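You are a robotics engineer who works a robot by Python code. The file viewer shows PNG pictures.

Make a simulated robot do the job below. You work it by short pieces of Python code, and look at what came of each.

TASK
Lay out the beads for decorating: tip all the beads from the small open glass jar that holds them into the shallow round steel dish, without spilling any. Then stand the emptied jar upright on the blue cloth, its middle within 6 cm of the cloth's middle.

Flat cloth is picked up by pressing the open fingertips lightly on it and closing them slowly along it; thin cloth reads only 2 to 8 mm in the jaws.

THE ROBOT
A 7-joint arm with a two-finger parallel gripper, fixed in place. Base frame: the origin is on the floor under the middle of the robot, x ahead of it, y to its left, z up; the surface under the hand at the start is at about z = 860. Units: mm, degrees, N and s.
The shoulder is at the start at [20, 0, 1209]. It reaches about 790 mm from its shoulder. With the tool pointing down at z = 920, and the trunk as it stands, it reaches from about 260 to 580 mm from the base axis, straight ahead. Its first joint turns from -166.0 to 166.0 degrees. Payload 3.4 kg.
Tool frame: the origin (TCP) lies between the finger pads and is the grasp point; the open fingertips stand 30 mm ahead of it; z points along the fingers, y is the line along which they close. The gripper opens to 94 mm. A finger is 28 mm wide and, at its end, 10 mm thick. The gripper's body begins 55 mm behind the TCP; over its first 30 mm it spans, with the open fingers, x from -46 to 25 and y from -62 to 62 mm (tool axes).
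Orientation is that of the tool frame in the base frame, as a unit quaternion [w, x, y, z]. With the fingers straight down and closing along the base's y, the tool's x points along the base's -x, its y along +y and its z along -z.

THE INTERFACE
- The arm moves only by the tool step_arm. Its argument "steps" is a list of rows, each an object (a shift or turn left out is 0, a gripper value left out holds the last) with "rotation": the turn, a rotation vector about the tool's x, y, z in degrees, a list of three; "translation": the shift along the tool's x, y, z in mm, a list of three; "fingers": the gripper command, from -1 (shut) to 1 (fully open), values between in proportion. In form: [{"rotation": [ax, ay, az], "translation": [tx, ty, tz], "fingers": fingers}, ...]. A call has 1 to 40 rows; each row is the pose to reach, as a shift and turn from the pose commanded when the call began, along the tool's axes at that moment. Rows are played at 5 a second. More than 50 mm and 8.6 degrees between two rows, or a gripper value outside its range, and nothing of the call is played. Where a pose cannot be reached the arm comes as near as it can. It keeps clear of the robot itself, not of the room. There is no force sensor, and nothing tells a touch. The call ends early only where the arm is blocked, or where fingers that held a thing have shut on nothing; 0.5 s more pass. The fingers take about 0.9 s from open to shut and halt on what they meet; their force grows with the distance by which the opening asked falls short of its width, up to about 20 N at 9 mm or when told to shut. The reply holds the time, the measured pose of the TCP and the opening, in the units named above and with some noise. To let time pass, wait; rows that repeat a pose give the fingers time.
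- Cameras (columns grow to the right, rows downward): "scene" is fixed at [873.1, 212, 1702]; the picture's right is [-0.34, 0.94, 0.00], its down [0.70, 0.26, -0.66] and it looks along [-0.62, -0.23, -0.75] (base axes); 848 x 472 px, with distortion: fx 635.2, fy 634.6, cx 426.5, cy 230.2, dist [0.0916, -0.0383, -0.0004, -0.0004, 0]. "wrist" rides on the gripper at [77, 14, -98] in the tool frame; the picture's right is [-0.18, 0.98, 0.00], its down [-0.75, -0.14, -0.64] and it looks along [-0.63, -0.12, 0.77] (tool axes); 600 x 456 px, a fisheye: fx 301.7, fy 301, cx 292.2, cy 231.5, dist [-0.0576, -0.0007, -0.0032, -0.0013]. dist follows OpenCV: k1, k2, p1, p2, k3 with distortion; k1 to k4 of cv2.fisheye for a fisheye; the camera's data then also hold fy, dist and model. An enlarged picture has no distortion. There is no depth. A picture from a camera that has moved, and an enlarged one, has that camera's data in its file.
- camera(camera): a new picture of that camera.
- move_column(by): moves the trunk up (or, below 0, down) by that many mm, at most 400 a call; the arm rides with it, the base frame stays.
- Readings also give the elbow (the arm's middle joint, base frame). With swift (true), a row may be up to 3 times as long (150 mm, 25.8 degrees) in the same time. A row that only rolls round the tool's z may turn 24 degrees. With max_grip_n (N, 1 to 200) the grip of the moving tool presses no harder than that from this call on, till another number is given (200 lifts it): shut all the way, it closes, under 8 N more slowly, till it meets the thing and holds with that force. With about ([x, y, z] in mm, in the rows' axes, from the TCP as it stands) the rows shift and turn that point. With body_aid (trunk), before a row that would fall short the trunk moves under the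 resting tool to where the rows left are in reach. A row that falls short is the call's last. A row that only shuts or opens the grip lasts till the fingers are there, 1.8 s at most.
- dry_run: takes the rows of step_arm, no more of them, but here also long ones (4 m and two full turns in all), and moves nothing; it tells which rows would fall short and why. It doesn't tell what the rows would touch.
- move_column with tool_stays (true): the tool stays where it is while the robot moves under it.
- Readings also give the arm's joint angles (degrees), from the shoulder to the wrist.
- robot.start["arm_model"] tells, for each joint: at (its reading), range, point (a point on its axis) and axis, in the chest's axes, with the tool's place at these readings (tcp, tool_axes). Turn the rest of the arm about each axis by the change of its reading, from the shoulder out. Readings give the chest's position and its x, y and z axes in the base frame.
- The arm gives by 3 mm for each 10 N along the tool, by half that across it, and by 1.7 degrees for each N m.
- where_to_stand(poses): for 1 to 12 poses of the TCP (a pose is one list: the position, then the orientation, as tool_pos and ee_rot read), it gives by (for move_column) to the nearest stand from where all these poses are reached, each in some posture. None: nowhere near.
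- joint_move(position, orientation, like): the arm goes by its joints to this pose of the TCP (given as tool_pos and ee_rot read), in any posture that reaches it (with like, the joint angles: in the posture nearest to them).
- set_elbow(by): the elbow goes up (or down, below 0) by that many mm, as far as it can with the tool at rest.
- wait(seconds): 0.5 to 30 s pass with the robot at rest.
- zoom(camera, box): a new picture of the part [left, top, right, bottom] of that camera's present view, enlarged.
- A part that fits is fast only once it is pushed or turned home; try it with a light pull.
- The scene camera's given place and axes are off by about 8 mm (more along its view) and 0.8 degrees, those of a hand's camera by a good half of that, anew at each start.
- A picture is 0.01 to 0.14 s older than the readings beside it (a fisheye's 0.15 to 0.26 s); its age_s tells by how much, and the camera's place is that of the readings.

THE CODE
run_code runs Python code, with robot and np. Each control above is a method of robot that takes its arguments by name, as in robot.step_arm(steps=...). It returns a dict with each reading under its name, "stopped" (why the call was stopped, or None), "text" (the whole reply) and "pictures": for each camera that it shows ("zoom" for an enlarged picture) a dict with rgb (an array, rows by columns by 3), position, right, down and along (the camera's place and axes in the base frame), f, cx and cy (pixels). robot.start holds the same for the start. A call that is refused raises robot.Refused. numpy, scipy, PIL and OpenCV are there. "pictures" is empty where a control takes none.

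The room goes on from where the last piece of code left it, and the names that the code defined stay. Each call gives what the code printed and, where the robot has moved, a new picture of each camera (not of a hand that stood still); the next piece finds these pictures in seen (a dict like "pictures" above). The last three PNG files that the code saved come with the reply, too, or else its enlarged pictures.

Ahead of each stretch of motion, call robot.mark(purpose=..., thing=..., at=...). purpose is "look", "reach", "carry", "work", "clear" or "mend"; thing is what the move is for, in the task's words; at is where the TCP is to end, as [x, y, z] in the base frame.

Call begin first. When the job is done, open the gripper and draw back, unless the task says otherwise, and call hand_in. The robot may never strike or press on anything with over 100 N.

Request:
begin()

```text
The code runs in /workdir/runs/start0.
time: 0.0
tool_pos: [382.7, 144.9, 1172.0]
ee_rot: [-0.001, -0.001, 1.0, -0.001]
width: 93.7
joint angles: [-3.3, 25.2, 30.8, 100.4, 22.6, 55.4, 12.7]
elbow: [183.1, 24.0, 1489.3]
trunk travel left (down, up): [-328.0, 58.0]
chest position: [1.4, 2.0, 1207.9]
chest axes: [[1.0, 0.0, -0.0014], [0.0, 1.0, -0.0011], [0.0014, 0.0011, 1.0]]
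at 0 s; pictures: scene, wrist
```

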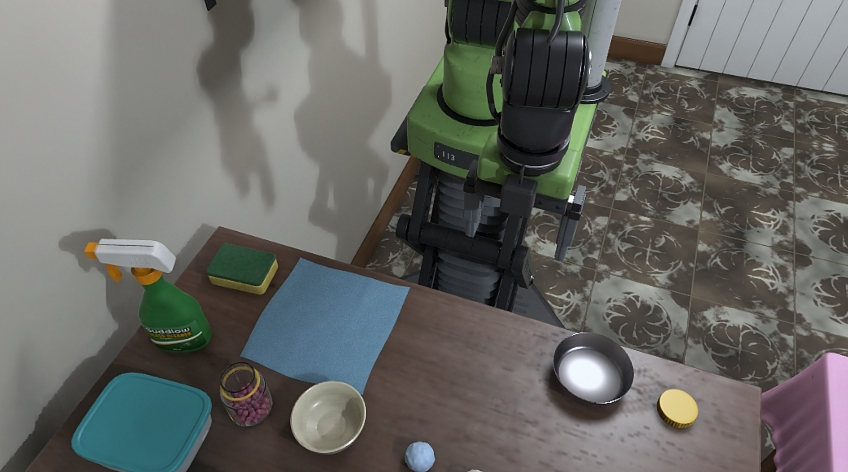

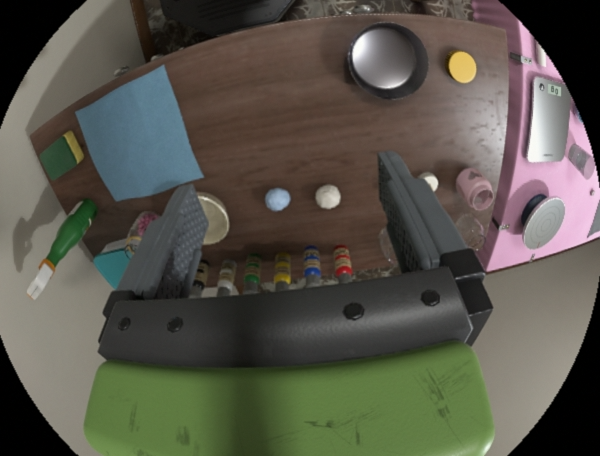

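```python
s=robot.start
print({k:v for k,v in s.items() if k not in('pictures',)})
for c,p in s['pictures'].items(): print(c,{k:v for k,v in p.items() if k!='rgb'})
z1=robot.zoom(camera='scene',box=[180,340,320,450])
z2=robot.zoom(camera='scene',box=[530,315,670,425])
z3=robot.zoom(camera='scene',box=[60,210,450,472])
for z in (z1,z2,z3):
    p=z['pictures']['zoom'];print(p['rgb'].shape,{k:v for k,v in p.items() if k!='rgb'})
```

```text
{'stopped': None, 'text': 'time: 0.0\ntool_pos: [382.7, 144.9, 1172.0]\nee_rot: [-0.001, -0.001, 1.0, -0.001]\nwidth: 93.7\njoint angles: [-3.3, 25.2, 30.8, 100.4, 22.6, 55.4, 12.7]\nelbow: [183.1, 24.0, 1489.3]\ntrunk travel left (down, up): [-328.0, 58.0]\nchest position: [1.4, 2.0, 1207.9]\nchest axes: [[1.0, 0.0, -0.0014], [0.0, 1.0, -0.0011], [0.0014, 0.0011, 1.0]]', 'time': 0.0, 'tool_pos': [382.7, 144.9, 1172.0], 'ee_rot': [-0.001, -0.001, 1.0, -0.001], 'width': 93.7, 'joint angles': [-3.3, 25.2, 30.8, 100.4, 22.6, 55.4, 12.7], 'elbow': [183.1, 24.0, 1489.3], 'trunk travel left (down, up)': [-328.0, 58.0], 'chest position': [1.4, 2.0, 1207.9], 'chest axes': [[1.0, 0.0, -0.0014], [0.0, 1.0, -0.0011], [0.0014, 0.0011, 1.0]], 'arm_model': {'at': [-3.31, 25.2, 30.77, 100.41, 22.6, 55.44, 12.71], 'range': [[-164.0, 164.0], [-84.0, 118.0], [-147.0, 147.0], [2.0, 147.0], [-84.0, 84.0], [-115.0, 115.0], [-172.0, 172.0]], 'point': [[18.6, -1.2, -153.5], [18.4, -1.4, 0.8], [59.3, 0.9, 88.2], [180.6, 25.4, 279.7], [321.5, 130.2, 211.4], [379.3, 143.3, 170.8], [379.4, 143.3, 100.8]], 'axis': [[0.0014, 0.0011, -1.0], [-0.0578, 0.9983, 0.0011], [0.4239, 0.0236, 0.9054], [-0.5121, 0.8308, 0.2181], [-0.552, -0.1237, -0.8246], [-0.2198, 0.9755, 0.0008], [0.0017, 0.0012, -1.0]], 'slides': [False, False, False, False, False, False, False], 'tcp': [379.6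, 143.5, -34.2], 'tool_axes': [[-1.0, 0.0002, -0.0017], [0.0002, 1.0, 0.0012], [0.0017, 0.0012, -1.0]]}}
scene {'position': array([ 873.1,  212. , 1702. ]), 'right': array([-0.3429,  0.9394,  0.    ]), 'down': array([ 0.7033,  0.2567, -0.6629]), 'along': array([-0.6227, -0.2273, -0.7487]), 'f': 635.2, 'cx': 426.5, 'cy': 230.2, 'fy': 634.6, 'dist': array([ 0.0916, -0.0383, -0.0004, -0.0004,  0.    ]), 'model': 'radial', 'age_s': 0.03}
wrist {'position': array([ 305.8,  160.1, 1269.6]), 'right': array([ 0.1853,  0.9827, -0.0012]), 'down': array([ 0.7544, -0.1414,  0.641 ]), 'along': array([ 0.6297, -0.1196, -0.7675]), 'f': 301.7, 'cx': 292.2, 'cy': 231.5, 'fy': 301.0, 'dist': array([-0.0576, -0.0007, -0.0032, -0.0013]), 'model': 'fisheye', 'age_s': 0.218}
(475, 848, 3) {'position': array([ 873.1,  212. , 1702. ]), 'right': array([-0.3429,  0.9394,  0.    ]), 'down': array([ 0.7033,  0.2567, -0.6629]), 'along': array([-0.6227, -0.2273, -0.7487]), 'f': 2770.1, 'cx': 1182.7, 'cy': -472.7, 'age_s': 0.03}
(475, 848, 3) {'position': array([ 873.1,  212. , 1702. ]), 'right': array([-0.3429,  0.9394,  0.    ]), 'down': array([ 0.7033,  0.2567, -0.6629]), 'along': array([-0.6227, -0.2273, -0.7487]), 'f': 2763.9, 'cx': -322.0, 'cy': -364.8, 'age_s': 0.03}
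(475, 848, 3) {'position': array([ 873.1,  212. , 1702. ]), 'right': array([-0.3429,  0.9394,  0.    ]), 'down': array([ 0.7033,  0.2567, -0.6629]), 'along': array([-0.6227, -0.2273, -0.7487]), 'f': 1163.9, 'cx': 729.7, 'cy': 37.0, 'age_s': 0.03}
at 0 s; pictures: 002_zoom.png, 003_zoom.png, 004_zoom.png
```

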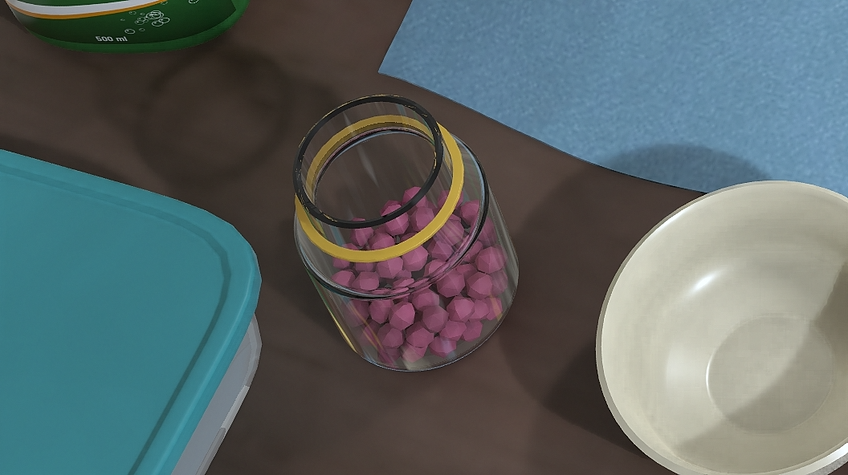

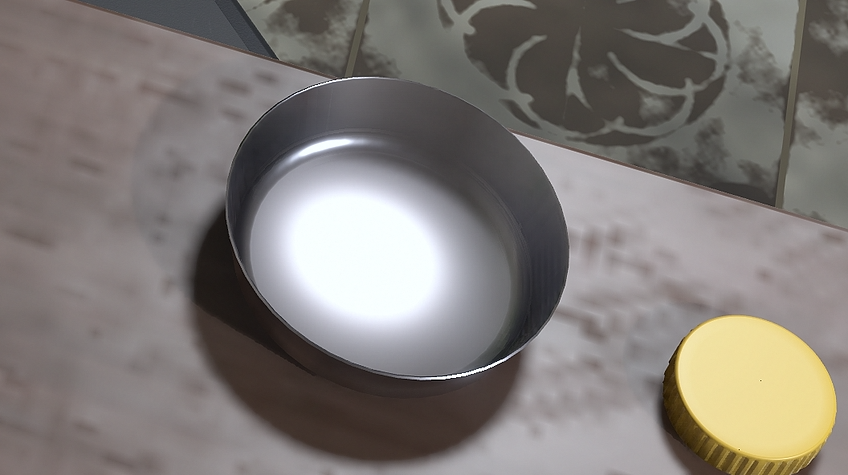

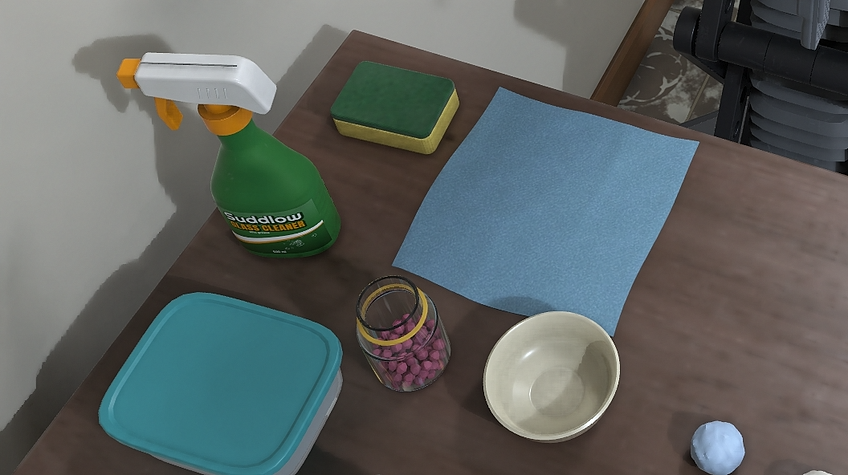

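```python
w1=robot.zoom(camera='wrist',box=[320,5,500,125])
w2=robot.zoom(camera='wrist',box=[20,50,260,300])
w3=robot.zoom(camera='wrist',box=[180,140,520,320])
for z in (w1,w2,w3):
    p=z['pictures']['zoom'];print(p['rgb'].shape,{k:v for k,v in p.items() if k!='rgb'})
```

```text
(600, 600, 3) {'position': array([ 305.8,  160.1, 1269.6]), 'right': array([ 0.1853,  0.9827, -0.0012]), 'down': array([ 0.7544, -0.1414,  0.641 ]), 'along': array([ 0.6297, -0.1196, -0.7675]), 'f': 475.1, 'cx': -46.5, 'cy': 741.7, 'age_s': 0.218}
(600, 600, 3) {'position': array([ 305.8,  160.1, 1269.6]), 'right': array([ 0.1853,  0.9827, -0.0012]), 'down': array([ 0.7544, -0.1414,  0.641 ]), 'along': array([ 0.6297, -0.1196, -0.7675]), 'f': 238.2, 'cx': 510.7, 'cy': 510.7, 'age_s': 0.218}
(600, 600, 3) {'position': array([ 305.8,  160.1, 1269.6]), 'right': array([ 0.1853,  0.9827, -0.0012]), 'down': array([ 0.7544, -0.1414,  0.641 ]), 'along': array([ 0.6297, -0.1196, -0.7675]), 'f': 408.7, 'cx': 167.3, 'cy': 303.1, 'age_s': 0.218}
at 0 s; pictures: 005_zoom.png, 006_zoom.png, 007_zoom.png
```

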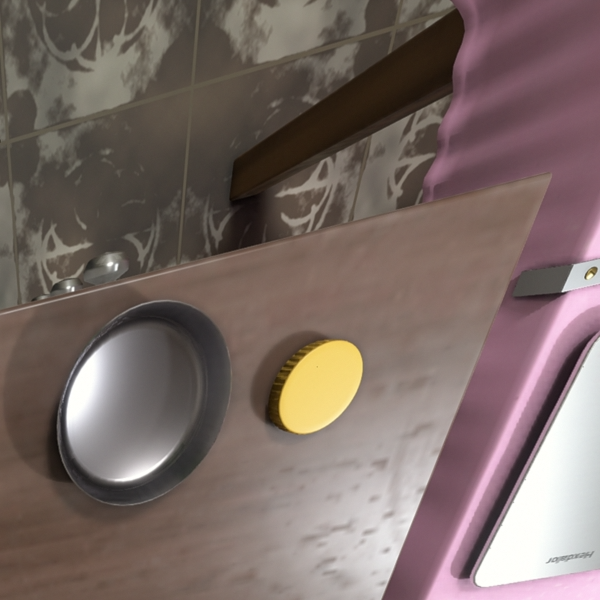

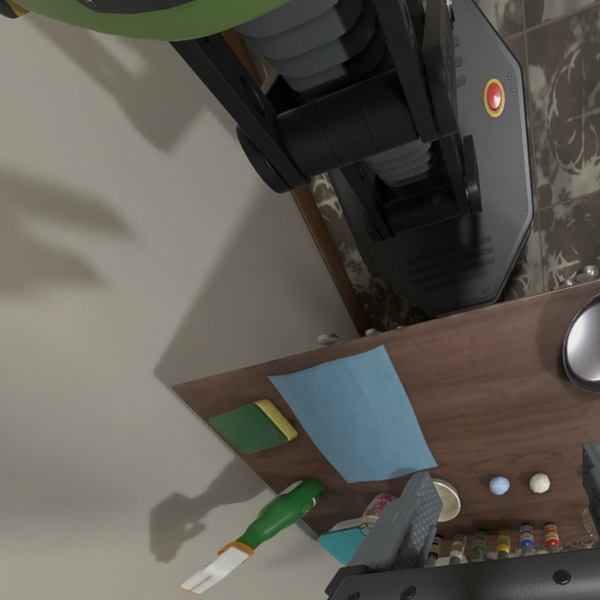

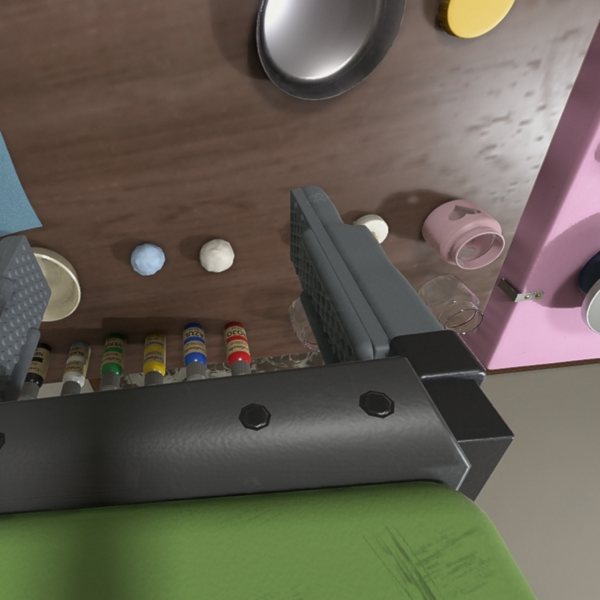

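```python
import cv2
from PIL import Image, ImageDraw
from scipy.spatial.transform import Rotation as Rot, Slerp
from scipy.optimize import least_squares
np.set_printoptions(precision=2,suppress=True)
def ray(p,u,v):
    K=np.array([[p['f'],0,p['cx']],[0,p.get('fy',p['f']),p['cy']],[0,0,1.]])
    pt=np.array([[[u,v]]],float)
    m=p.get('model')
    if m=='fisheye': x,y=cv2.fisheye.undistortPoints(pt,K,np.array(p['dist'],float))[0,0]
    elif m: x,y=cv2.undistortPoints(pt,K,np.array(p['dist'],float))[0,0]
    else: x,y=(u-p['cx'])/p['f'],(v-p['cy'])/p['f']
    d=x*p['right']+y*p['down']+p['along']
    return np.array(p['position'],float),d/np.linalg.norm(d)
def onz(p,u,v,z):
    o,d=ray(p,u,v);return o+d*(z-o[2])/d[2]
def proj(p,P):
    P=np.atleast_2d(np.array(P,float))-p['position']
    c=np.stack([P@p['right'],P@p['down'],P@p['along']],1)
    K=np.array([[p['f'],0,p['cx']],[0,p.get('fy',p['f']),p['cy']],[0,0,1.]])
    m=p.get('model')
    if m=='fisheye':
        r=np.hypot(c[:,0],c[:,1]);th=np.arctan2(r,c[:,2]);k=p['dist']
        td=th*(1+k[0]*th**2+k[1]*th**4+k[2]*th**6+k[3]*th**8)
        return np.stack([K[0,0]*td*c[:,0]/r+K[0,2],K[1,1]*td*c[:,1]/r+K[1,2]],1)
    elif m: return cv2.projectPoints(c,np.zeros(3),np.zeros(3),K,np.array(p['dist'],float))[0][:,0]
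    return np.stack([p['f']*c[:,0]/c[:,2]+p['cx'],p['f']*c[:,1]/c[:,2]+p['cy']],1)
def tri(*rs):
    A=np.zeros((3,3));b=np.zeros(3)
    for o,d in rs:
        M=np.eye(3)-np.outer(d,d);A+=M;b+=M@o
    X=np.linalg.solve(A,b)
    return X,[round(float(np.linalg.norm(np.cross(X-o,d))),1) for o,d in rs]
S0=s['pictures']['scene'];W0=s['pictures']['wrist']
Z1,Z2,Z3=[z['pictures']['zoom'] for z in (z1,z2,z3)]
WZ1,WZ2,WZ3=[z['pictures']['zoom'] for z in (w1,w2,w3)]
print('cloth c',tri(ray(Z3,500,87),ray(WZ2,268,376)))
print('cloth c',tri(ray(Z3,699,142),ray(WZ2,384,345)))
print('table c',tri(ray(Z3,353,30),ray(WZ2,172,386)))
print('table c2',tri(ray(S0,761,387),ray(WZ1,552,173)))
print('lid',tri(ray(Z2,756,386),ray(WZ1,321,387)))
print('lid dot',tri(ray(Z2,761,380),ray(WZ1,317,368)))
print('ball',tri(ray(Z3,718,447),ray(WZ3,148,259)))
print('spray nozzle',tri(ray(Z3,127,72),ray(W0,45,262)))
for uv in [(500,87),(699,142),(392,264),(613,338)]: print(onz(Z3,*uv,861))
for uv in [(75,110),(165,65),(115,201),(203,177)]: print(onz(W0,*uv,861))
```

```text
cloth c (array([ 309.7 , -218.02,  863.85]), [3.2, 3.2])
cloth c (array([307.45, -21.67, 869.32]), [2.1, 2.1])
table c (array([ 292.61, -387.33,  857.25]), [5.0, 5.0])
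table c2 (array([294.16, 503.09, 863.33]), [2.2, 2.2])
lid (array([371.51, 396.45, 876.75]), [1.2, 1.2])
lid dot (array([361.78, 399.57, 864.01]), [2.4, 2.4])
ball (array([560.3 ,  88.9 , 874.98]), [0.1, 0.1])
spray nozzle (array([ 512.88, -391.46, 1008.24]), [27.7, 27.7])
[ 305.19 -222.65  861.  ]
[300.78 -26.12 861.  ]
[ 503.32 -218.85  861.  ]
[501.62 -21.16 861.  ]
[ 308.64 -215.86  861.  ]
[308.62 -22.39 861.  ]
[ 505.95 -217.38  861.  ]
[502.85 -22.74 861.  ]
at 0 s; pictures: none, as the robot has not moved
```

```python
def up(p,box,k,name,pts=None,curves=None):
    im=Image.fromarray(p['rgb']).crop(box).resize((int((box[2]-box[0])*k),int((box[3]-box[1])*k)),Image.BICUBIC)
    d=ImageDraw.Draw(im)
    for c in (curves or []):
        q=(proj(p,c)+0.5-np.array(box[:2]))*k
        d.line([tuple(x) for x in q],fill=(0,255,0),width=1)
    for q in (pts if pts is not None else []):
        x,y=(np.array(q)+0.5-np.array(box[:2]))*k
        d.ellipse([x-2,y-2,x+2,y+2],fill=(255,0,0))
    im.save(name)
def circ(c,r,n=np.array([0,0,1.]),N=73):
    n=np.array(n,float);n/=np.linalg.norm(n)
    a=np.cross(n,[1,0.1,0.02]);a/=np.linalg.norm(a);b=np.cross(n,a)
    t=np.linspace(0,2*np.pi,N)
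    return np.array(c)+r*(np.outer(np.cos(t),a)+np.outer(np.sin(t),b))
def fitc(p,pts,z):
    P=np.array([onz(p,u,v,z)[:2] for u,v in pts])
    A=np.c_[2*P,np.ones(len(P))];sol=np.linalg.lstsq(A,(P**2).sum(1),rcond=None)[0]
    r=np.sqrt(sol[2]+sol[0]**2+sol[1]**2)
    return sol[:2],round(r,1),round(np.std(np.linalg.norm(P-sol[:2],axis=1)),2)
dishS=[(226,205),(240,143),(290,95),(360,76),(440,90),(512,132),(555,190),(569,250),(555,308),(510,356),(430,378),(350,362),(280,318),(240,262)]
dishW=[(57,430),(70,375),(105,326),(160,300),(205,313),(231,365),(222,428),(180,484),(125,505),(80,490)]
for z in (880,885,890,895,900): print(z,fitc(Z2,dishS,z),fitc(WZ1,dishW,z))
jarS=[(293,178),(303,138),(335,108),(385,94),(425,108),(444,146),(432,186),(398,216),(352,228),(310,213)]
for z in (920,930,940,950,960): print('jar rim',z,fitc(Z1,jarS,z))
jarB=[(360,356),(385,368),(410,372),(450,364),(485,342),(508,312),(519,275)]
print('jar base',fitc(Z1,jarB,863))
bowl=[(483,380),(500,336),(558,311),(605,331),(620,372),(600,420),(548,441),(500,420)]
for z in (900,910,920):print('bowl',fitc(Z3,bowl,z))
print('bowl bottom',onz(Z3,556,390,866))
for uv in [(340,350),(325,325),(200,293),(165,305),(100,410),(290,470)]: print('box',onz(Z3,*uv,920))
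for uv in [(340,235),(320,255),(280,260),(245,250)]: print('spray',onz(Z3,*uv,862))
zz=robot.zoom(camera='scene',box=[200,352,292,436]);Z4=zz['pictures']['zoom'];print({k:v for k,v in Z4.items() if k!='rgb'})
```

```text
880 (array([352.73, 277.84]), np.float64(56.6), np.float64(0.17)) (array([365.11, 278.73]), np.float64(57.0), np.float64(0.34))
885 (array([355.89, 277.44]), np.float64(56.3), np.float64(0.17)) (array([364.35, 277.21]), np.float64(56.3), np.float64(0.33))
890 (array([359.06, 277.04]), np.float64(55.9), np.float64(0.17)) (array([363.59, 275.69]), np.float64(55.5), np.float64(0.33))
895 (array([362.23, 276.64]), np.float64(55.6), np.float64(0.17)) (array([362.83, 274.16]), np.float64(54.8), np.float64(0.32))
900 (array([365.39, 276.24]), np.float64(55.2), np.float64(0.17)) (array([362.06, 272.64]), np.float64(54.1), np.float64(0.32))
jar rim 920 (array([ 559.17, -174.45]), np.float64(23.3), np.float64(0.08))
jar rim 930 (array([ 563.18, -169.51]), np.float64(23.0), np.float64(0.08))
jar rim 940 (array([ 567.2 , -164.56]), np.float64(22.7), np.float64(0.08))
jar rim 950 (array([ 571.21, -159.62]), np.float64(22.4), np.float64(0.08))
jar rim 960 (array([ 575.22, -154.68]), np.float64(22.1), np.float64(0.08))
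jar base (array([ 569.4 , -160.93]), np.float64(29.6), np.float64(0.09))
bowl (array([559.88, -40.86]), np.float64(50.4), np.float64(0.92))
bowl (array([563.79, -37.7 ]), np.float64(49.7), np.float64(0.91))
bowl (array([567.69, -34.55]), np.float64(49.1), np.float64(0.9))
bowl bottom [557.78 -42.95 866.  ]
box [ 604.19 -186.86  920.  ]
box [ 590.84 -208.18  920.  ]
box [ 600.38 -311.11  920.  ]
box [ 617.69 -329.35  920.  ]
box [ 700.78 -319.51  920.  ]
box [ 691.2  -170.38  920.  ]
spray [ 494.53 -273.75  862.  ]
spray [ 516.77 -278.7   862.  ]
spray [ 532.13 -307.01  862.  ]
spray [ 534.02 -339.81  862.  ]
{'position': array([ 873.1,  212. , 1702. ]), 'right': array([-0.34,  0.94,  0.  ]), 'down': array([ 0.7 ,  0.26, -0.66]), 'along': array([-0.62, -0.23, -0.75]), 'f': 3630.3, 'cx': 1441.7, 'cy': -687.7, 'age_s': 0.03}
at 0 s; pictures: 008_zoom.png
```

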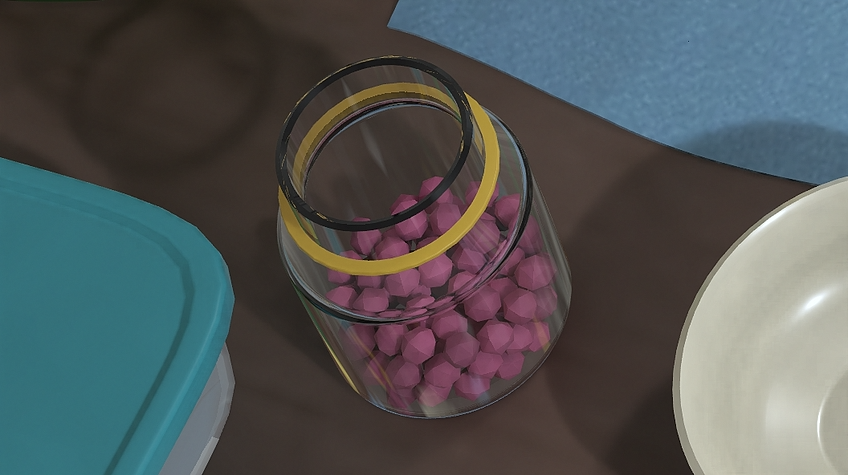

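```python
def fit_on_axis(p,pts,c,z0,r0):
    f=lambda x:[np.linalg.norm(onz(p,u,v,x[0])[:2]-c)-x[1] for u,v in pts]
    r=least_squares(f,[z0,r0]);return r.x,np.std(r.fun)
cj=np.array([569.8,-161.3])
print('rim',fit_on_axis(Z4,[(275,160),(290,108),(330,72),(390,56),(445,74),(472,120),(460,170),(415,215),(350,231),(298,212)],cj,946,22))
print('rim in',fit_on_axis(Z4,[(283,160),(335,78),(390,64),(463,122),(410,208),(350,221)],cj,946,22))
print('yellow',fit_on_axis(Z4,[(279,210),(305,255),(365,276),(430,257),(480,210),(500,152),(480,105)],cj,935,25))
print('shoulder',fit_on_axis(Z4,[(282,262),(320,308),(380,324),(450,305),(510,255),(535,190),(515,137)],cj,925,29))
print('neck bottom',fit_on_axis(Z4,[(303,190),(320,147),(355,117),(405,103),(445,112)],cj,930,21))
print('base',fit_on_axis(Z4,[(360,397),(390,413),(430,419),(480,408),(530,375),(560,335),(572,290)],cj,862,29))
h1=robot.zoom(camera='scene',box=[420,90,640,290]);H1=h1['pictures']['zoom']
```

```text
rim (array([946.62,  22.51]), np.float64(0.3543911982376234))
rim in (array([946.72,  20.38]), np.float64(0.24177831587136434))
yellow (array([931.58,  25.6 ]), np.float64(0.376176897708455))
shoulder (array([914.87,  29.88]), np.float64(0.3643699064618898))
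neck bottom (array([928.1 ,  20.35]), np.float64(0.20563261442241446))
base (array([864.47,  30.09]), np.float64(0.25355790512007964))
at 0 s; pictures: 009_zoom.png
```

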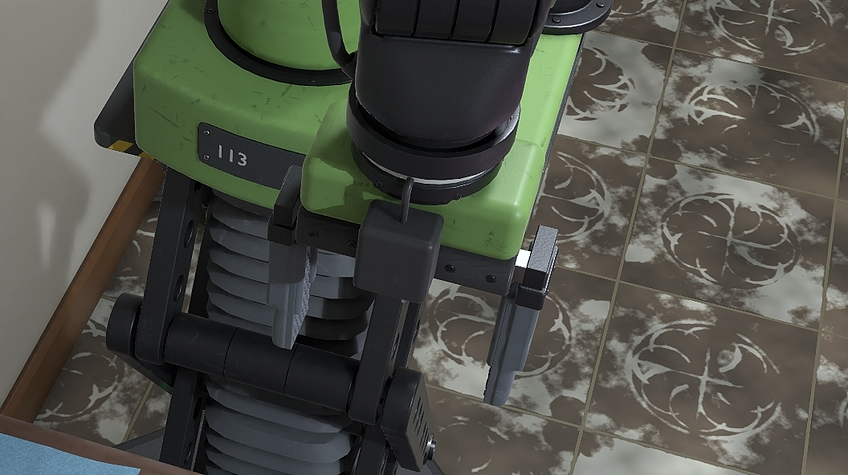

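```python
B1=robot.zoom(camera='scene',box=[130,365,290,472])['pictures']['zoom']
B2=robot.zoom(camera='scene',box=[270,370,390,465])['pictures']['zoom']
B3=robot.zoom(camera='wrist',box=[75,190,190,300])['pictures']['zoom']
```

```text
at 0 s; pictures: 010_zoom.png, 011_zoom.png, 012_zoom.png
```

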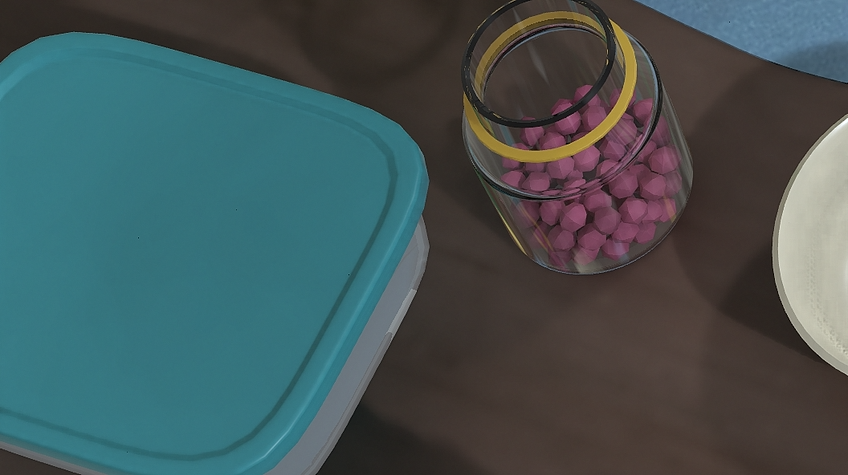

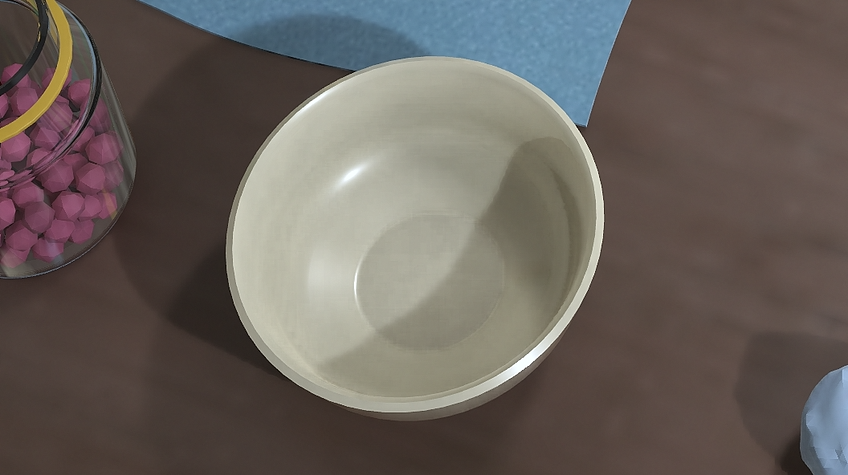

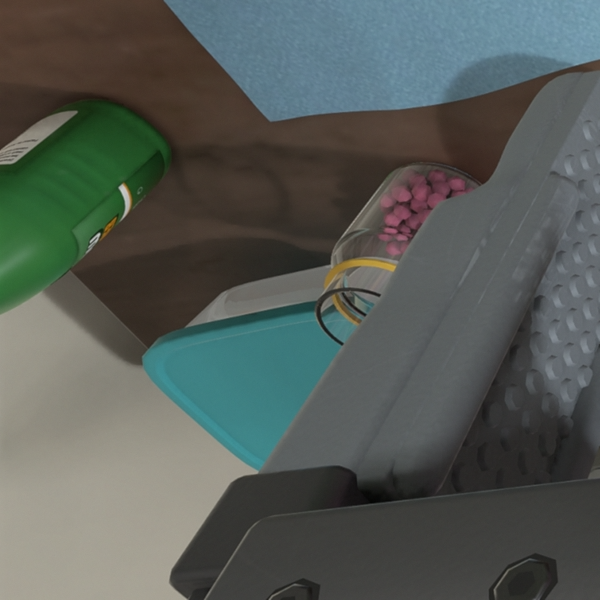

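```python
for z in (905,915,925):
    print(z,'S',[onz(B1,*uv,z)[:2].round() for uv in [(40,38),(110,35),(230,68),(350,101),(402,126),(428,180),(300,435)]])
    print(z,'W',[onz(B3,*uv,z)[:2].round() for uv in [(142,358),(165,337),(240,318),(315,301),(200,425),(255,468)]])
print('box base',[onz(B3,*uv,861)[:2].round() for uv in [(225,291),(330,265)]],[onz(B1,*uv,861)[:2].round() for uv in [(429,250),(330,450)]])
for z in (940,946,952):print('rimW',z,fitc(B3,[(380,295),(350,287),(325,292),(316,312),(324,332),(342,345)],z))
print('baseW',fitc(B3,[(390,175),(410,165),(435,163),(460,171),(480,185)],864))
bw=[(226,260),(250,165),(320,91),(430,56),(530,83),(590,150),(604,220),(575,315),(500,385),(395,412),(300,388),(243,325)]
bb=[(355,290),(375,240),(440,212),(490,235),(505,275),(480,328),(425,350),(375,330)]
print('bowl bottom',fitc(B2,bb,866))
for z in (900,905,910): print(fitc(B2,bw,z))
print('table edge',[onz(Z2,*uv,861).round() for uv in [(115,0),(280,60),(520,132),(840,228)]],[onz(WZ1,*uv,861).round() for uv in [(0,313),(200,262),(400,212)]])
print('spray',tri(ray(Z3,127,72),ray(WZ2,187,587)),tri(ray(Z3,225,117),ray(WZ2,236,550)))
AM=s['arm_model'];q0=np.array(AM['at']);AX=np.array(AM['axis']);AX/=np.linalg.norm(AX,axis=1)[:,None];PT=np.array(AM['point']);RG=np.array(AM['range'])
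def fk(q,chest=np.array([1.4,2,1207.9])):
    R=np.eye(3);t=np.zeros(3);pts=[]
    for i in range(7):
        pts.append(R@PT[i]+t+chest)
        Ri=Rot.from_rotvec(AX[i]*np.radians(q[i]-q0[i])).as_matrix()
        t=t+R@(PT[i]-Ri@PT[i]);R=R@Ri
    return R@np.array(AM['tcp'])+t+chest,R@np.array(AM['tool_axes']).T,np.array(pts)
print(fk(q0)[:2]);print(fk(np.zeros(7)))
```

```text
905 S [array([ 601., -332.]), array([ 592., -312.]), array([ 589., -270.]), array([ 586., -229.]), array([ 588., -209.]), array([ 601., -192.]), array([ 680., -183.])]
905 W [array([ 606., -332.]), array([ 595., -309.]), array([ 590., -263.]), array([ 586., -218.]), array([ 660., -337.]), array([ 701., -331.])]
915 S [array([ 604., -325.]), array([ 596., -305.]), array([ 593., -264.]), array([ 590., -223.]), array([ 591., -204.]), array([ 604., -187.]), array([ 683., -178.])]
915 W [array([ 598., -318.]), array([ 587., -296.]), array([ 582., -251.]), array([ 578., -208.]), array([ 650., -324.]), array([ 690., -318.])]
925 S [array([ 608., -318.]), array([ 600., -299.]), array([ 596., -258.]), array([ 593., -218.]), array([ 595., -198.]), array([ 607., -181.]), array([ 685., -173.])]
925 W [array([ 590., -305.]), array([ 579., -283.]), array([ 574., -239.]), array([ 570., -198.]), array([ 641., -310.]), array([ 679., -304.])]
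box base [array([ 604., -309.]), array([ 597., -240.])] [array([ 606., -201.]), array([ 670., -194.])]
rimW 940 (array([ 575.78, -167.24]), np.float64(22.0), np.float64(0.41))
rimW 946 (array([ 570.87, -161.28]), np.float64(21.6), np.float64(0.4))
rimW 952 (array([ 565.95, -155.32]), np.float64(21.2), np.float64(0.4))
baseW (array([ 568.9 , -158.28]), np.float64(27.4), np.float64(0.3))
bowl bottom (array([559.1 , -41.47]), np.float64(20.0), np.float64(0.25))
(array([560.1 , -41.08]), np.float64(49.9), np.float64(0.19))
(array([562.05, -39.5 ]), np.float64(49.6), np.float64(0.19))
(array([564.  , -37.92]), np.float64(49.3), np.float64(0.19))
table edge [array([286., 167., 861.]), array([290., 229., 861.]), array([291., 314., 861.]), array([292., 422., 861.])] [array([296., 192., 861.]), array([295., 314., 861.]), array([296., 425., 861.])]
spray (array([ 524.53, -368.13, 1071.48]), [0.9, 0.9]) (array([ 508.23, -316.8 , 1022.2 ]), [0.7, 0.7])
(array([ 381. ,  145.5, 1173.7]), array([[-1.,  0.,  0.],
       [ 0.,  1.,  0.],
       [-0.,  0., -1.]]))
(array([  18.9 ,   -0.25, 1992.69]), array([[ 1., -0., -0.],
       [ 0.,  1., -0.],
       [ 0.,  0.,  1.]]), array([[  20.  ,    0.8 , 1054.4 ],
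       [  19.8 ,    0.6 , 1208.7 ],
       [  19.66,    0.51, 1305.22],
       [  53.85,    0.26, 1530.65],
       [  19.21,    0.07, 1715.85],
       [  19.08,    0.03, 1787.69],
       [  19.03,   -0.13, 1857.69]]))
at 0 s; pictures: none, as the robot has not moved
```

```python
def Rside(az,ph):
    a,p=np.radians([az,ph])
    z=np.array([np.cos(p)*np.cos(a),np.cos(p)*np.sin(a),-np.sin(p)]);x=np.array([np.sin(p)*np.cos(a),np.sin(p)*np.sin(a),np.cos(p)])
    return np.stack([x,np.cross(z,x),z],1)
def quat(R):
    q=Rot.from_matrix(R).as_quat();return [float(q[3]),float(q[0]),float(q[1]),float(q[2])]
def Rq(q): return Rot.from_quat([q[1],q[2],q[3],q[0]]).as_matrix()
CH=np.array([1.4,2,1207.9])
def ik(P,R,qi,chest=CH,w=0.02,qref=None,marg=0):
    qref=qi if qref is None else qref
    def f(q):
        p,r,_=fk(q,chest)
        return np.r_[p-P,np.degrees(Rot.from_matrix(r@R.T).as_rotvec())*4,w*(q-qref)]
    lo,hi=RG[:,0]+marg,RG[:,1]-marg
    r=least_squares(f,np.clip(qi,lo+1e-3,hi-1e-3),bounds=(lo,hi),max_nfev=60)
    return r.x,np.linalg.norm(r.fun[:6])
rng=np.random.default_rng(0)
def sols(P,R,chest=CH,n=20):
    out=[]
    for i in range(n):
        qi=rng.uniform(RG[:,0],RG[:,1])*0.8; qi[1]=abs(qi[1])
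        q,e=ik(P,R,qi,chest,w=0.005)
        if e<1: out.append(q)
    return sorted(out,key=lambda q:q[2])
Rg=Rside(-10,20);Pg=np.array([570,-161,897.])-8*Rg[:,2]
for dz in (0,-150):
    ch=CH+[0,0,dz];print('dz',dz)
    for q in sols(Pg,Rg,ch): print(q.round(),fk(q,ch)[2][3].round())
```

```text
dz 0
[ -17.  101.  -45.   94.   25.  -66. -102.] [ 325.   69. 1126.]
[ -10.   92.  -37.   95.   11.  -68. -128.] [ 339.   35. 1169.]
[  -7.   90.  -34.   95.    5.  -69. -138.] [ 342.   19. 1182.]
[  -6.   90.  -33.   95.    5.  -69. -139.] [ 342.   18. 1183.]
[  -1.   86.  -28.   95.   -5.  -69. -155.] [ 343.   -9. 1199.]
[  -0.   86.  -28.   95.   -6.  -69. -157.] [ 343.  -13. 1201.]
[   5.   84.  -23.   95.  -14.  -68. -171.] [ 341.  -39. 1211.]
[   5.   84.  -22.   95.  -15.  -68. -172.] [ 341.  -42. 1211.]
[   5.   84.  -22.   95.  -15.  -68. -172.] [ 341.  -42. 1211.]
[ 34.  85.  11.  93. -35. -58. 130.] [ 291. -176. 1201.]
[ 53.  98.  39.  93. -32. -49.  98.] [ 226. -239. 1140.]
[ 55.  99.  42.  94. -31. -48.  94.] [ 218. -243. 1131.]
[ 57. 102.  45.  94. -30. -47.  91.] [ 209. -246. 1120.]
[ 58. 103.  47.  94. -29. -47.  89.] [ 205. -248. 1114.]
[ 59. 104.  49.  94. -28. -46.  86.] [ 199. -249. 1107.]
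[ 64. 111.  58.  94. -24. -44.  76.] [ 176. -249. 1075.]
dz -150
[-125.  -70. -132.  112.   -3.  -52.  128.] [ 220. -238. 1147.]
[ -29.  118. -103.  111.  -20.  -75.  -82.] [288. 110. 915.]
[ -29.  118. -103.  111.  -20.  -75.  -82.] [288. 110. 915.]
[ -29.  118. -103.  111.  -20.  -75.  -82.] [288. 110. 915.]
[ -29.  118. -103.  111.  -20.  -75.  -82.] [288. 110. 915.]
[ -22.   87.  -78.  110.  -46.  -67. -146.] [ 330.   91. 1071.]
[ -21.   84.  -75.  110.  -46.  -66. -150.] [ 331.   85. 1083.]
[ -12.   70.  -55.  110.  -42.  -62. -170.] [ 328.   35. 1150.]
[ -10.   69.  -53.  110.  -41.  -61. -172.] [ 327.   28. 1156.]
[ -10.   69.  -53.  110.  -41.  -61. -172.] [ 327.   28. 1156.]
[ -10.   69.  -53.  110.  -41.  -61. -172.] [ 327.   28. 1156.]
[ 36.  58.  17. 112. -17. -54. 146.] [ 262. -162. 1199.]
[ 48.  64.  36. 112.  -9. -53. 136.] [ 237. -210. 1173.]
[ 55.  70.  48. 112.  -3. -52. 128.] [ 220. -237. 1148.]
[ 63.  83.  67. 112.   7. -53. 115.] [ 192. -273. 1083.]
[ 68.  99.  84. 112.  18. -54. 100.] [ 171. -281. 1006.]
[ 67. 118. 106. 111.  30. -57.  83.] [ 161. -253.  916.]
at 0 s; pictures: none, as the robot has not moved
```

```python
import itertools,time
TZ=861.;DC=np.array([362.5,275.5]);DR=55.;DZ=894.
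def boxpts(x,y,z,st=7):
    g=[np.linspace(a,b,max(2,int(abs(b-a)/st)+1)) for a,b in (x,y,z)]
    P=np.array(list(itertools.product(*g)))
    m=np.zeros(len(P),bool)
    for i,(a,b) in enumerate((x,y,z)): m|=np.isclose(P[:,i],a)|np.isclose(P[:,i],b)
    return P[m]
CAMR=np.array([[-0.18,0.98,0],[-0.75,-0.14,-0.64],[-0.63,-0.12,0.77]]).T
HAND={'fing':np.r_[boxpts((-14,14),(30,45),(-55,30)),boxpts((-14,14),(-45,-30),(-55,30))],
 'body':boxpts((-27,27),(-56,56),(-135,-55)),'box':boxpts((-48,-25),(-20,20),(-105,-55)),
 'cam':boxpts((-22,22),(-22,22),(-30,2))@CAMR.T+[77,14,-98],
 'wrist':np.concatenate([circ([0,0,z],42,N=24) for z in np.linspace(-245,-135,8)])}
JP=np.concatenate([circ([0,0,z],r,N=48) for z,r in [(0,29),(10,30),(20,30),(30,30),(38,30),(46,30),(54,30),(60,27),(66,23),(70,25.6),(78,22.5),(85.5,22.5)]])
def clear_env(P):
    dt=np.hypot(np.maximum(P[:,2]-TZ,0),np.maximum(291-P[:,0],0));ins=(P[:,2]<TZ)&(P[:,0]>291)
    dt[ins]=-np.minimum(TZ-P[ins,2],P[ins,0]-291)
    r=np.linalg.norm(P[:,:2]-DC,axis=1)
    dd=np.hypot(r-DR,np.maximum(P[:,2]-DZ,0))
    return dt.min(),dd.min()
Rz=lambda a:Rot.from_euler('z',a,degrees=True).as_matrix()
Ry=lambda a:Rot.from_euler('y',a,degrees=True).as_matrix()
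PH=20;GH=36.;GA=8.;JH=85.5
def pour_pose(delta,gam,th,d,lipz,ph=None):
    # jar frame: origin base centre, +x = pouring side; hand azimuth in the jar frame = gam
    Rj=Rz(delta)@Ry(th);Rt=Rside(gam,ph or PH);Pt=np.array([0,0,GH])-GA*Rt[:,2]
    lip=np.r_[DC-d*Rz(delta)[:2,0],lipz]
    O=lip-Rj@np.array([22.5,0,JH])
    return O+Rj@Pt,Rj@Rt,O,Rj
def clr(P,R,O,Rj):
    out={k:clear_env(v@R.T+P) for k,v in HAND.items()};out['jar']=clear_env(JP@Rj.T+O);return out
def minlip(delta,gam,th,d,m=6):
    last=None
    for z in np.arange(960,879,-2.):
        c=clr(*pour_pose(delta,gam,th,d,z))
        bad=[k for k,v in c.items() if min(v)<m]
        if bad: return z+2,bad
    return z,[]
for gam in (-75,-60,-45,-30,0):
    for delta in (100,125,150):
        R=pour_pose(delta,gam,155,10,890)[1]
        print(gam,delta,'start az',delta+gam,'end z',R[:,2],[minlip(delta,gam,th,d) for th,d in ((80,18),(95,18),(110,18),(125,15),(140,12),(155,10))])
```

```text
-75 100 start az 25 end z [ 0.96 -0.2   0.21] [(np.float64(936.0), ['fing']), (np.float64(920.0), ['fing']), (np.float64(908.0), ['fing']), (np.float64(898.0), ['fing']), (np.float64(914.0), ['cam']), (np.float64(938.0), ['cam'])]
-75 125 start az 50 end z [0.95 0.22 0.21] [(np.float64(936.0), ['fing']), (np.float64(920.0), ['fing']), (np.float64(908.0), ['fing']), (np.float64(898.0), ['fing']), (np.float64(902.0), ['cam']), (np.float64(924.0), ['cam'])]
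-75 150 start az 75 end z [0.77 0.6  0.21] [(np.float64(936.0), ['fing']), (np.float64(920.0), ['fing']), (np.float64(908.0), ['fing']), (np.float64(898.0), ['fing']), (np.float64(900.0), ['cam']), (np.float64(924.0), ['cam'])]
-60 100 start az 40 end z [ 0.9  -0.42  0.11] [(np.float64(938.0), ['fing']), (np.float64(918.0), ['fing']), (np.float64(902.0), ['fing']), (np.float64(894.0), ['fing']), (np.float64(906.0), ['cam']), (np.float64(934.0), ['cam'])]
-60 125 start az 65 end z [ 0.99 -0.    0.11] [(np.float64(938.0), ['fing']), (np.float64(918.0), ['fing']), (np.float64(902.0), ['fing']), (np.float64(894.0), ['fing']), (np.float64(886.0), ['fing']), (np.float64(914.0), ['cam'])]
-60 150 start az 90 end z [0.9  0.42 0.11] [(np.float64(938.0), ['fing']), (np.float64(918.0), ['fing']), (np.float64(902.0), ['fing']), (np.float64(894.0), ['fing']), (np.float64(886.0), ['fing']), (np.float64(912.0), ['cam'])]
-45 100 start az 55 end z [ 0.78 -0.62  0.03] [(np.float64(934.0), ['fing']), (np.float64(906.0), ['fing']), (np.float64(894.0), ['fing', 'jar']), (np.float64(888.0), ['fing']), (np.float64(898.0), ['cam']), (np.float64(928.0), ['cam'])]
-45 125 start az 80 end z [ 0.97 -0.23  0.03] [(np.float64(934.0), ['fing']), (np.float64(906.0), ['fing']), (np.float64(894.0), ['fing', 'jar']), (np.float64(888.0), ['fing']), (np.float64(884.0), ['cam']), (np.float64(910.0), ['cam'])]
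-45 150 start az 105 end z [0.98 0.2  0.03] [(np.float64(934.0), ['fing']), (np.float64(906.0), ['fing']), (np.float64(894.0), ['fing', 'jar']), (np.float64(888.0), ['fing']), (np.float64(882.0), ['fing']), (np.float64(880.0), [])]
-30 100 start az 70 end z [ 0.62 -0.79 -0.03] [(np.float64(920.0), ['fing']), (np.float64(904.0), ['jar']), (np.float64(894.0), ['jar']), (np.float64(884.0), ['fing', 'jar']), (np.float64(892.0), ['cam']), (np.float64(924.0), ['cam'])]
-30 125 start az 95 end z [ 0.89 -0.45 -0.03] [(np.float64(920.0), ['fing']), (np.float64(904.0), ['jar']), (np.float64(894.0), ['jar']), (np.float64(884.0), ['fing', 'jar']), (np.float64(880.0), []), (np.float64(910.0), ['cam'])]
-30 150 start az 120 end z [ 1.   -0.03 -0.03] [(np.float64(920.0), ['fing']), (np.float64(904.0), ['jar']), (np.float64(894.0), ['jar']), (np.float64(884.0), ['fing', 'jar']), (np.float64(880.0), []), (np.float64(880.0), [])]
0 100 start az 100 end z [ 0.17 -0.98 -0.09] [(np.float64(916.0), ['jar']), (np.float64(904.0), ['jar']), (np.float64(894.0), ['jar']), (np.float64(884.0), ['jar']), (np.float64(886.0), ['cam']), (np.float64(920.0), ['cam'])]
0 125 start az 125 end z [ 0.57 -0.82 -0.09] [(np.float64(916.0), ['jar']), (np.float64(904.0), ['jar']), (np.float64(894.0), ['jar']), (np.float64(884.0), ['jar']), (np.float64(886.0), ['cam']), (np.float64(920.0), ['cam'])]
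0 150 start az 150 end z [ 0.86 -0.5  -0.09] [(np.float64(916.0), ['jar']), (np.float64(904.0), ['jar']), (np.float64(894.0), ['jar']), (np.float64(884.0), ['jar']), (np.float64(880.0), []), (np.float64(908.0), ['cam'])]
at 0 s; pictures: none, as the robot has not moved
```

```python
MID=RG.mean(1);HALF=(RG[:,1]-RG[:,0])/2
def margin(q): return (HALF-abs(q-MID)).min()
t0=time.time()
for sg in (1,-1):
  for gam,delta in ((-45,135),(-30,140)):
    for dz in (0,-120):
      ch=CH+[0,0,dz]
      print('sg',sg,'gam',gam*sg,'delta',delta*sg,'dz',dz)
      for th,d,lz in ((80,18,930),(120,16,892),(155,10,892)):
        P,R,O,Rj=pour_pose(delta*sg,gam*sg,th,d,lz)
        ss=sols(P,R,ch,n=6)
        ss=[q for q in ss if q[1]>-10]
        if ss:
            q=max(ss,key=margin);print('   ',th,P.round(),q.round(),round(margin(q)),'elbow',fk(q,ch)[2][3].round(),'wr',fk(q,ch)[2][5].round())
        else: print('   ',th,'none')
print(time.time()-t0)
```

```text
sg 1 gam -45 delta 135 dz 0
    80 [407. 223. 949.] [ -2.  70.  50. 127.  49. -50.  88.] 20 elbow [ 329.   38. 1298.] wr [ 279.  159. 1096.]
    120 [389. 242. 939.] [-102.  100.  -53.  121.   13.  -25.  152.] 18 elbow [ -18.  313. 1134.] wr [ 201.  236. 1022.]
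    155 none
sg 1 gam -45 delta 135 dz -120
    80 [407. 223. 949.] [-23.  35.  15. 132.  14. -30.  91.] 15 elbow [ 211.   90. 1335.] wr [ 279.  159. 1096.]
    120 [389. 242. 939.] [-107.  100.  -90.  132.  -31.  -28.  128.] 15 elbow [ -38.  314. 1031.] wr [ 201.  236. 1022.]
    155 [362. 269. 946.] [-104.   88.  -40.  121.   49.   -2.  129.] 26 elbow [ -38.  319. 1075.] wr [157. 280. 940.]
sg 1 gam -30 delta 140 dz 0
    80 [413. 228. 950.] [-65.  70. -59. 117. -46. -25.  91.] 30 elbow [ 178.  267. 1304.] wr [ 320.  180. 1127.]
    120 [392. 246. 941.] [-76.  74. -19. 116.  40. -18. 120.] 31 elbow [ 106.  308. 1265.] wr [ 220.  264. 1050.]
    155 [363. 270. 947.] [-103.  103.  -38.   98.   41.   18.  123.] 15 elbow [ -28.  305. 1109.] wr [162. 313. 954.]
sg 1 gam -30 delta 140 dz -120
    80 [413. 228. 950.] [  5.  47.  62. 120.  44.  -6.  72.] 27 elbow [ 269.   10. 1296.] wr [ 320.  180. 1127.]
    120 [392. 246. 941.] [-58.  50.   8. 124.  61. -14. 104.] 23 elbow [ 159.  230. 1271.] wr [ 220.  265. 1050.]
    155 [363. 270. 947.] [-93.  77. -23. 114.  64.   5. 111.] 20 elbow [  19.  322. 1131.] wr [162. 313. 954.]
sg -1 gam 45 delta -135 dz 0
    80 [407. 328. 949.] [-71.  72. -17.  80.  32.  26.  -7.] 46 elbow [ 133.  296. 1277.] wr [ 279.  392. 1096.]
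    120 [389. 309. 939.] [-104.   99.  -59.  106.    5.   -5.   64.] 19 elbow [ -28.  314. 1143.] wr [ 201.  315. 1022.]
    155 [362. 282. 946.] [-85. 101. -11.  99.  83.  -9.  93.] 1 elbow [  52.  309. 1117.] wr [157. 271. 940.]
sg -1 gam 45 delta -135 dz -120
    80 [407. 328. 949.] [-74.  57. -23.  85.  31.  34. -15.] 53 elbow [ 110.  272. 1239.] wr [ 279.  392. 1096.]
    120 [389. 309. 939.] [-80.  59. -17. 115.  50. -10.  35.] 32 elbow [  78.  287. 1227.] wr [ 201.  315. 1022.]
    155 [362. 282. 946.] [-85.  80. -12. 122.  84. -13.  95.] 0 elbow [  53.  322. 1113.] wr [157. 271. 940.]
sg -1 gam 30 delta -140 dz 0
    80 [413. 323. 950.] [-60.  66. -10.  81.  24.  28.  -4.] 52 elbow [ 178.  265. 1309.] wr [ 320.  371. 1127.]
    120 [392. 305. 941.] [-72.  72. -12. 111.  44. -25.  46.] 36 elbow [ 123.  301. 1274.] wr [ 220.  287. 1050.]
    155 [363. 281. 947.] [-101.  107.  -31.  112.   60.  -13.  113.] 11 elbow [ -19.  298. 1087.] wr [162. 238. 954.]
sg -1 gam 30 delta -140 dz -120
    80 [413. 323. 950.] [-76.  57. -47.  84. -11.  41.   8.] 61 elbow [ 114.  268. 1244.] wr [ 320.  371. 1127.]
    120 [392. 305. 941.] [-85.  55. -34. 120.  25. -18.  36.] 27 elbow [  64.  277. 1251.] wr [ 220.  287. 1050.]
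    155 [363. 281. 947.] [-94.  84. -28. 131.  71. -25. 110.] 13 elbow [  12.  324. 1092.] wr [162. 238. 954.]
6.6969568729400635
at 0 s; pictures: none, as the robot has not moved
```

```python
CUR=[np.array(s['tool_pos']),Rq(s['ee_rot'])]
def rows(poses,base=None,fing=None):
    P0,R0=base or CUR;out=[]
    for i,ps in enumerate(poses):
        P,R=ps[0],ps[1]
        r={'translation':[float(x) for x in R0.T@(P-P0)],'rotation':[float(x) for x in np.degrees(Rot.from_matrix(R0.T@R).as_rotvec())]}
        if fing is not None:
            r['fingers']=float(fing[i] if hasattr(fing,'__len__') else fing)
        out.append(r)
    return out
PH=18;GH=37.;GA=8.
JC=np.array([570,-161,TZ])
Rg=Rside(-12,PH);Pg=JC+[0,0,GH]-GA*Rg[:,2]
Ppre=Pg-85*Rg[:,2]+[0,0,15]
def approach(sg,n):
    out=[]
    for t in np.linspace(0,1,n+1)[1:]:
        out.append((CUR[0]*(1-t)+Ppre*t,Rside(sg*180*(1-t)-12*t,90*(1-t)+PH*t)))
    return out
for sg in (1,-1):
    ps=approach(sg,8)+[(Pg,Rg),(Pg+[-10,0,80],Rg)]
    r=robot.dry_run(steps=rows(ps));print(sg,r)
```

```text
1 {'stopped': None, 'text': 'every row is in reach', 'every row is in reach': '', 'pictures': {}}
-1 {'stopped': None, 'text': 'every row is in reach', 'every row is in reach': '', 'pictures': {}}
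at 0 s; pictures: scene, wrist
```

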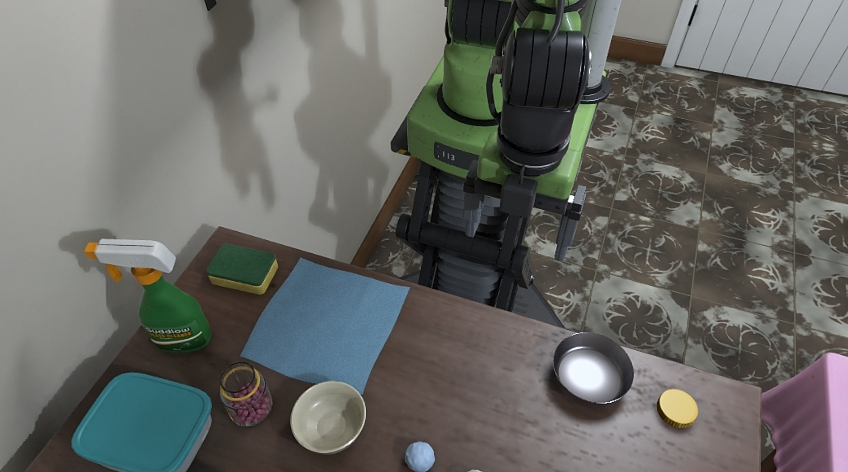

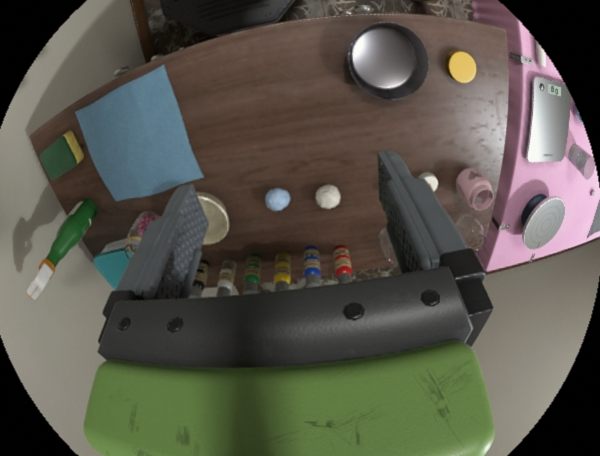

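```python
def interp(A,B,n):
    sl=Slerp([0,1],Rot.from_matrix([A[1],B[1]]))
    return [(A[0]*(1-t)+B[0]*t,sl(t).as_matrix()) for t in np.linspace(0,1,n+1)[1:]]
TH=[65,80,95,110,125,135,145,155]
LZ=[950,930,908,897,892,892,892,895]
DD=[22,18,18,18,16,14,12,10]
res={}
for sg in (1,-1):
  for gam,delta in ((-45,125),(-45,140),(-30,125),(-30,140),(-30,155),(-15,160),(-60,125)):
    g,dl=gam*sg,delta*sg
    L=(Pg+[-10,0,80],Rg)
    pp=[pour_pose(dl,g,th,d,lz)[:2] for th,d,lz in zip(TH,DD,LZ)]
    ps=approach(sg,6)+[(Pg,Rg),L]+interp(L,pp[0],4)+pp
    try:
        r=robot.dry_run(steps=rows(ps));print(sg,g,dl,r['text'])
    except robot.Refused as e: print('ref',e)
```

```text
1 -45 125 every row is in reach
1 -45 140 every row is in reach
1 -30 125 every row is in reach
1 -30 140 every row is in reach
1 -30 155 every row is in reach
1 -15 160 every row is in reach
1 -60 125 would fall short: row 17, 18, 19, 20 (row 17: joint 6 at its end (1 is at the shoulder); short by 11.0 mm and 12.0 degrees; another posture of the arm reaches the last pose; with body_aid the robot looks for a place from which the rows are in reach)
-1 45 -125 every row is in reach
-1 45 -140 every row is in reach
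-1 30 -125 would fall short: row 19, 20 (row 19: the arm would meet the robot's body; short by 8.0 mm and 7.0 degrees; the last pose is in reach with the trunk moved by 50.0 mm; with body_aid the robot looks for a place from which the rows are in reach)
-1 30 -140 every row is in reach
-1 30 -155 every row is in reach
-1 15 -160 every row is in reach
-1 60 -125 every row is in reach
at 0 s; pictures: scene, wrist
```

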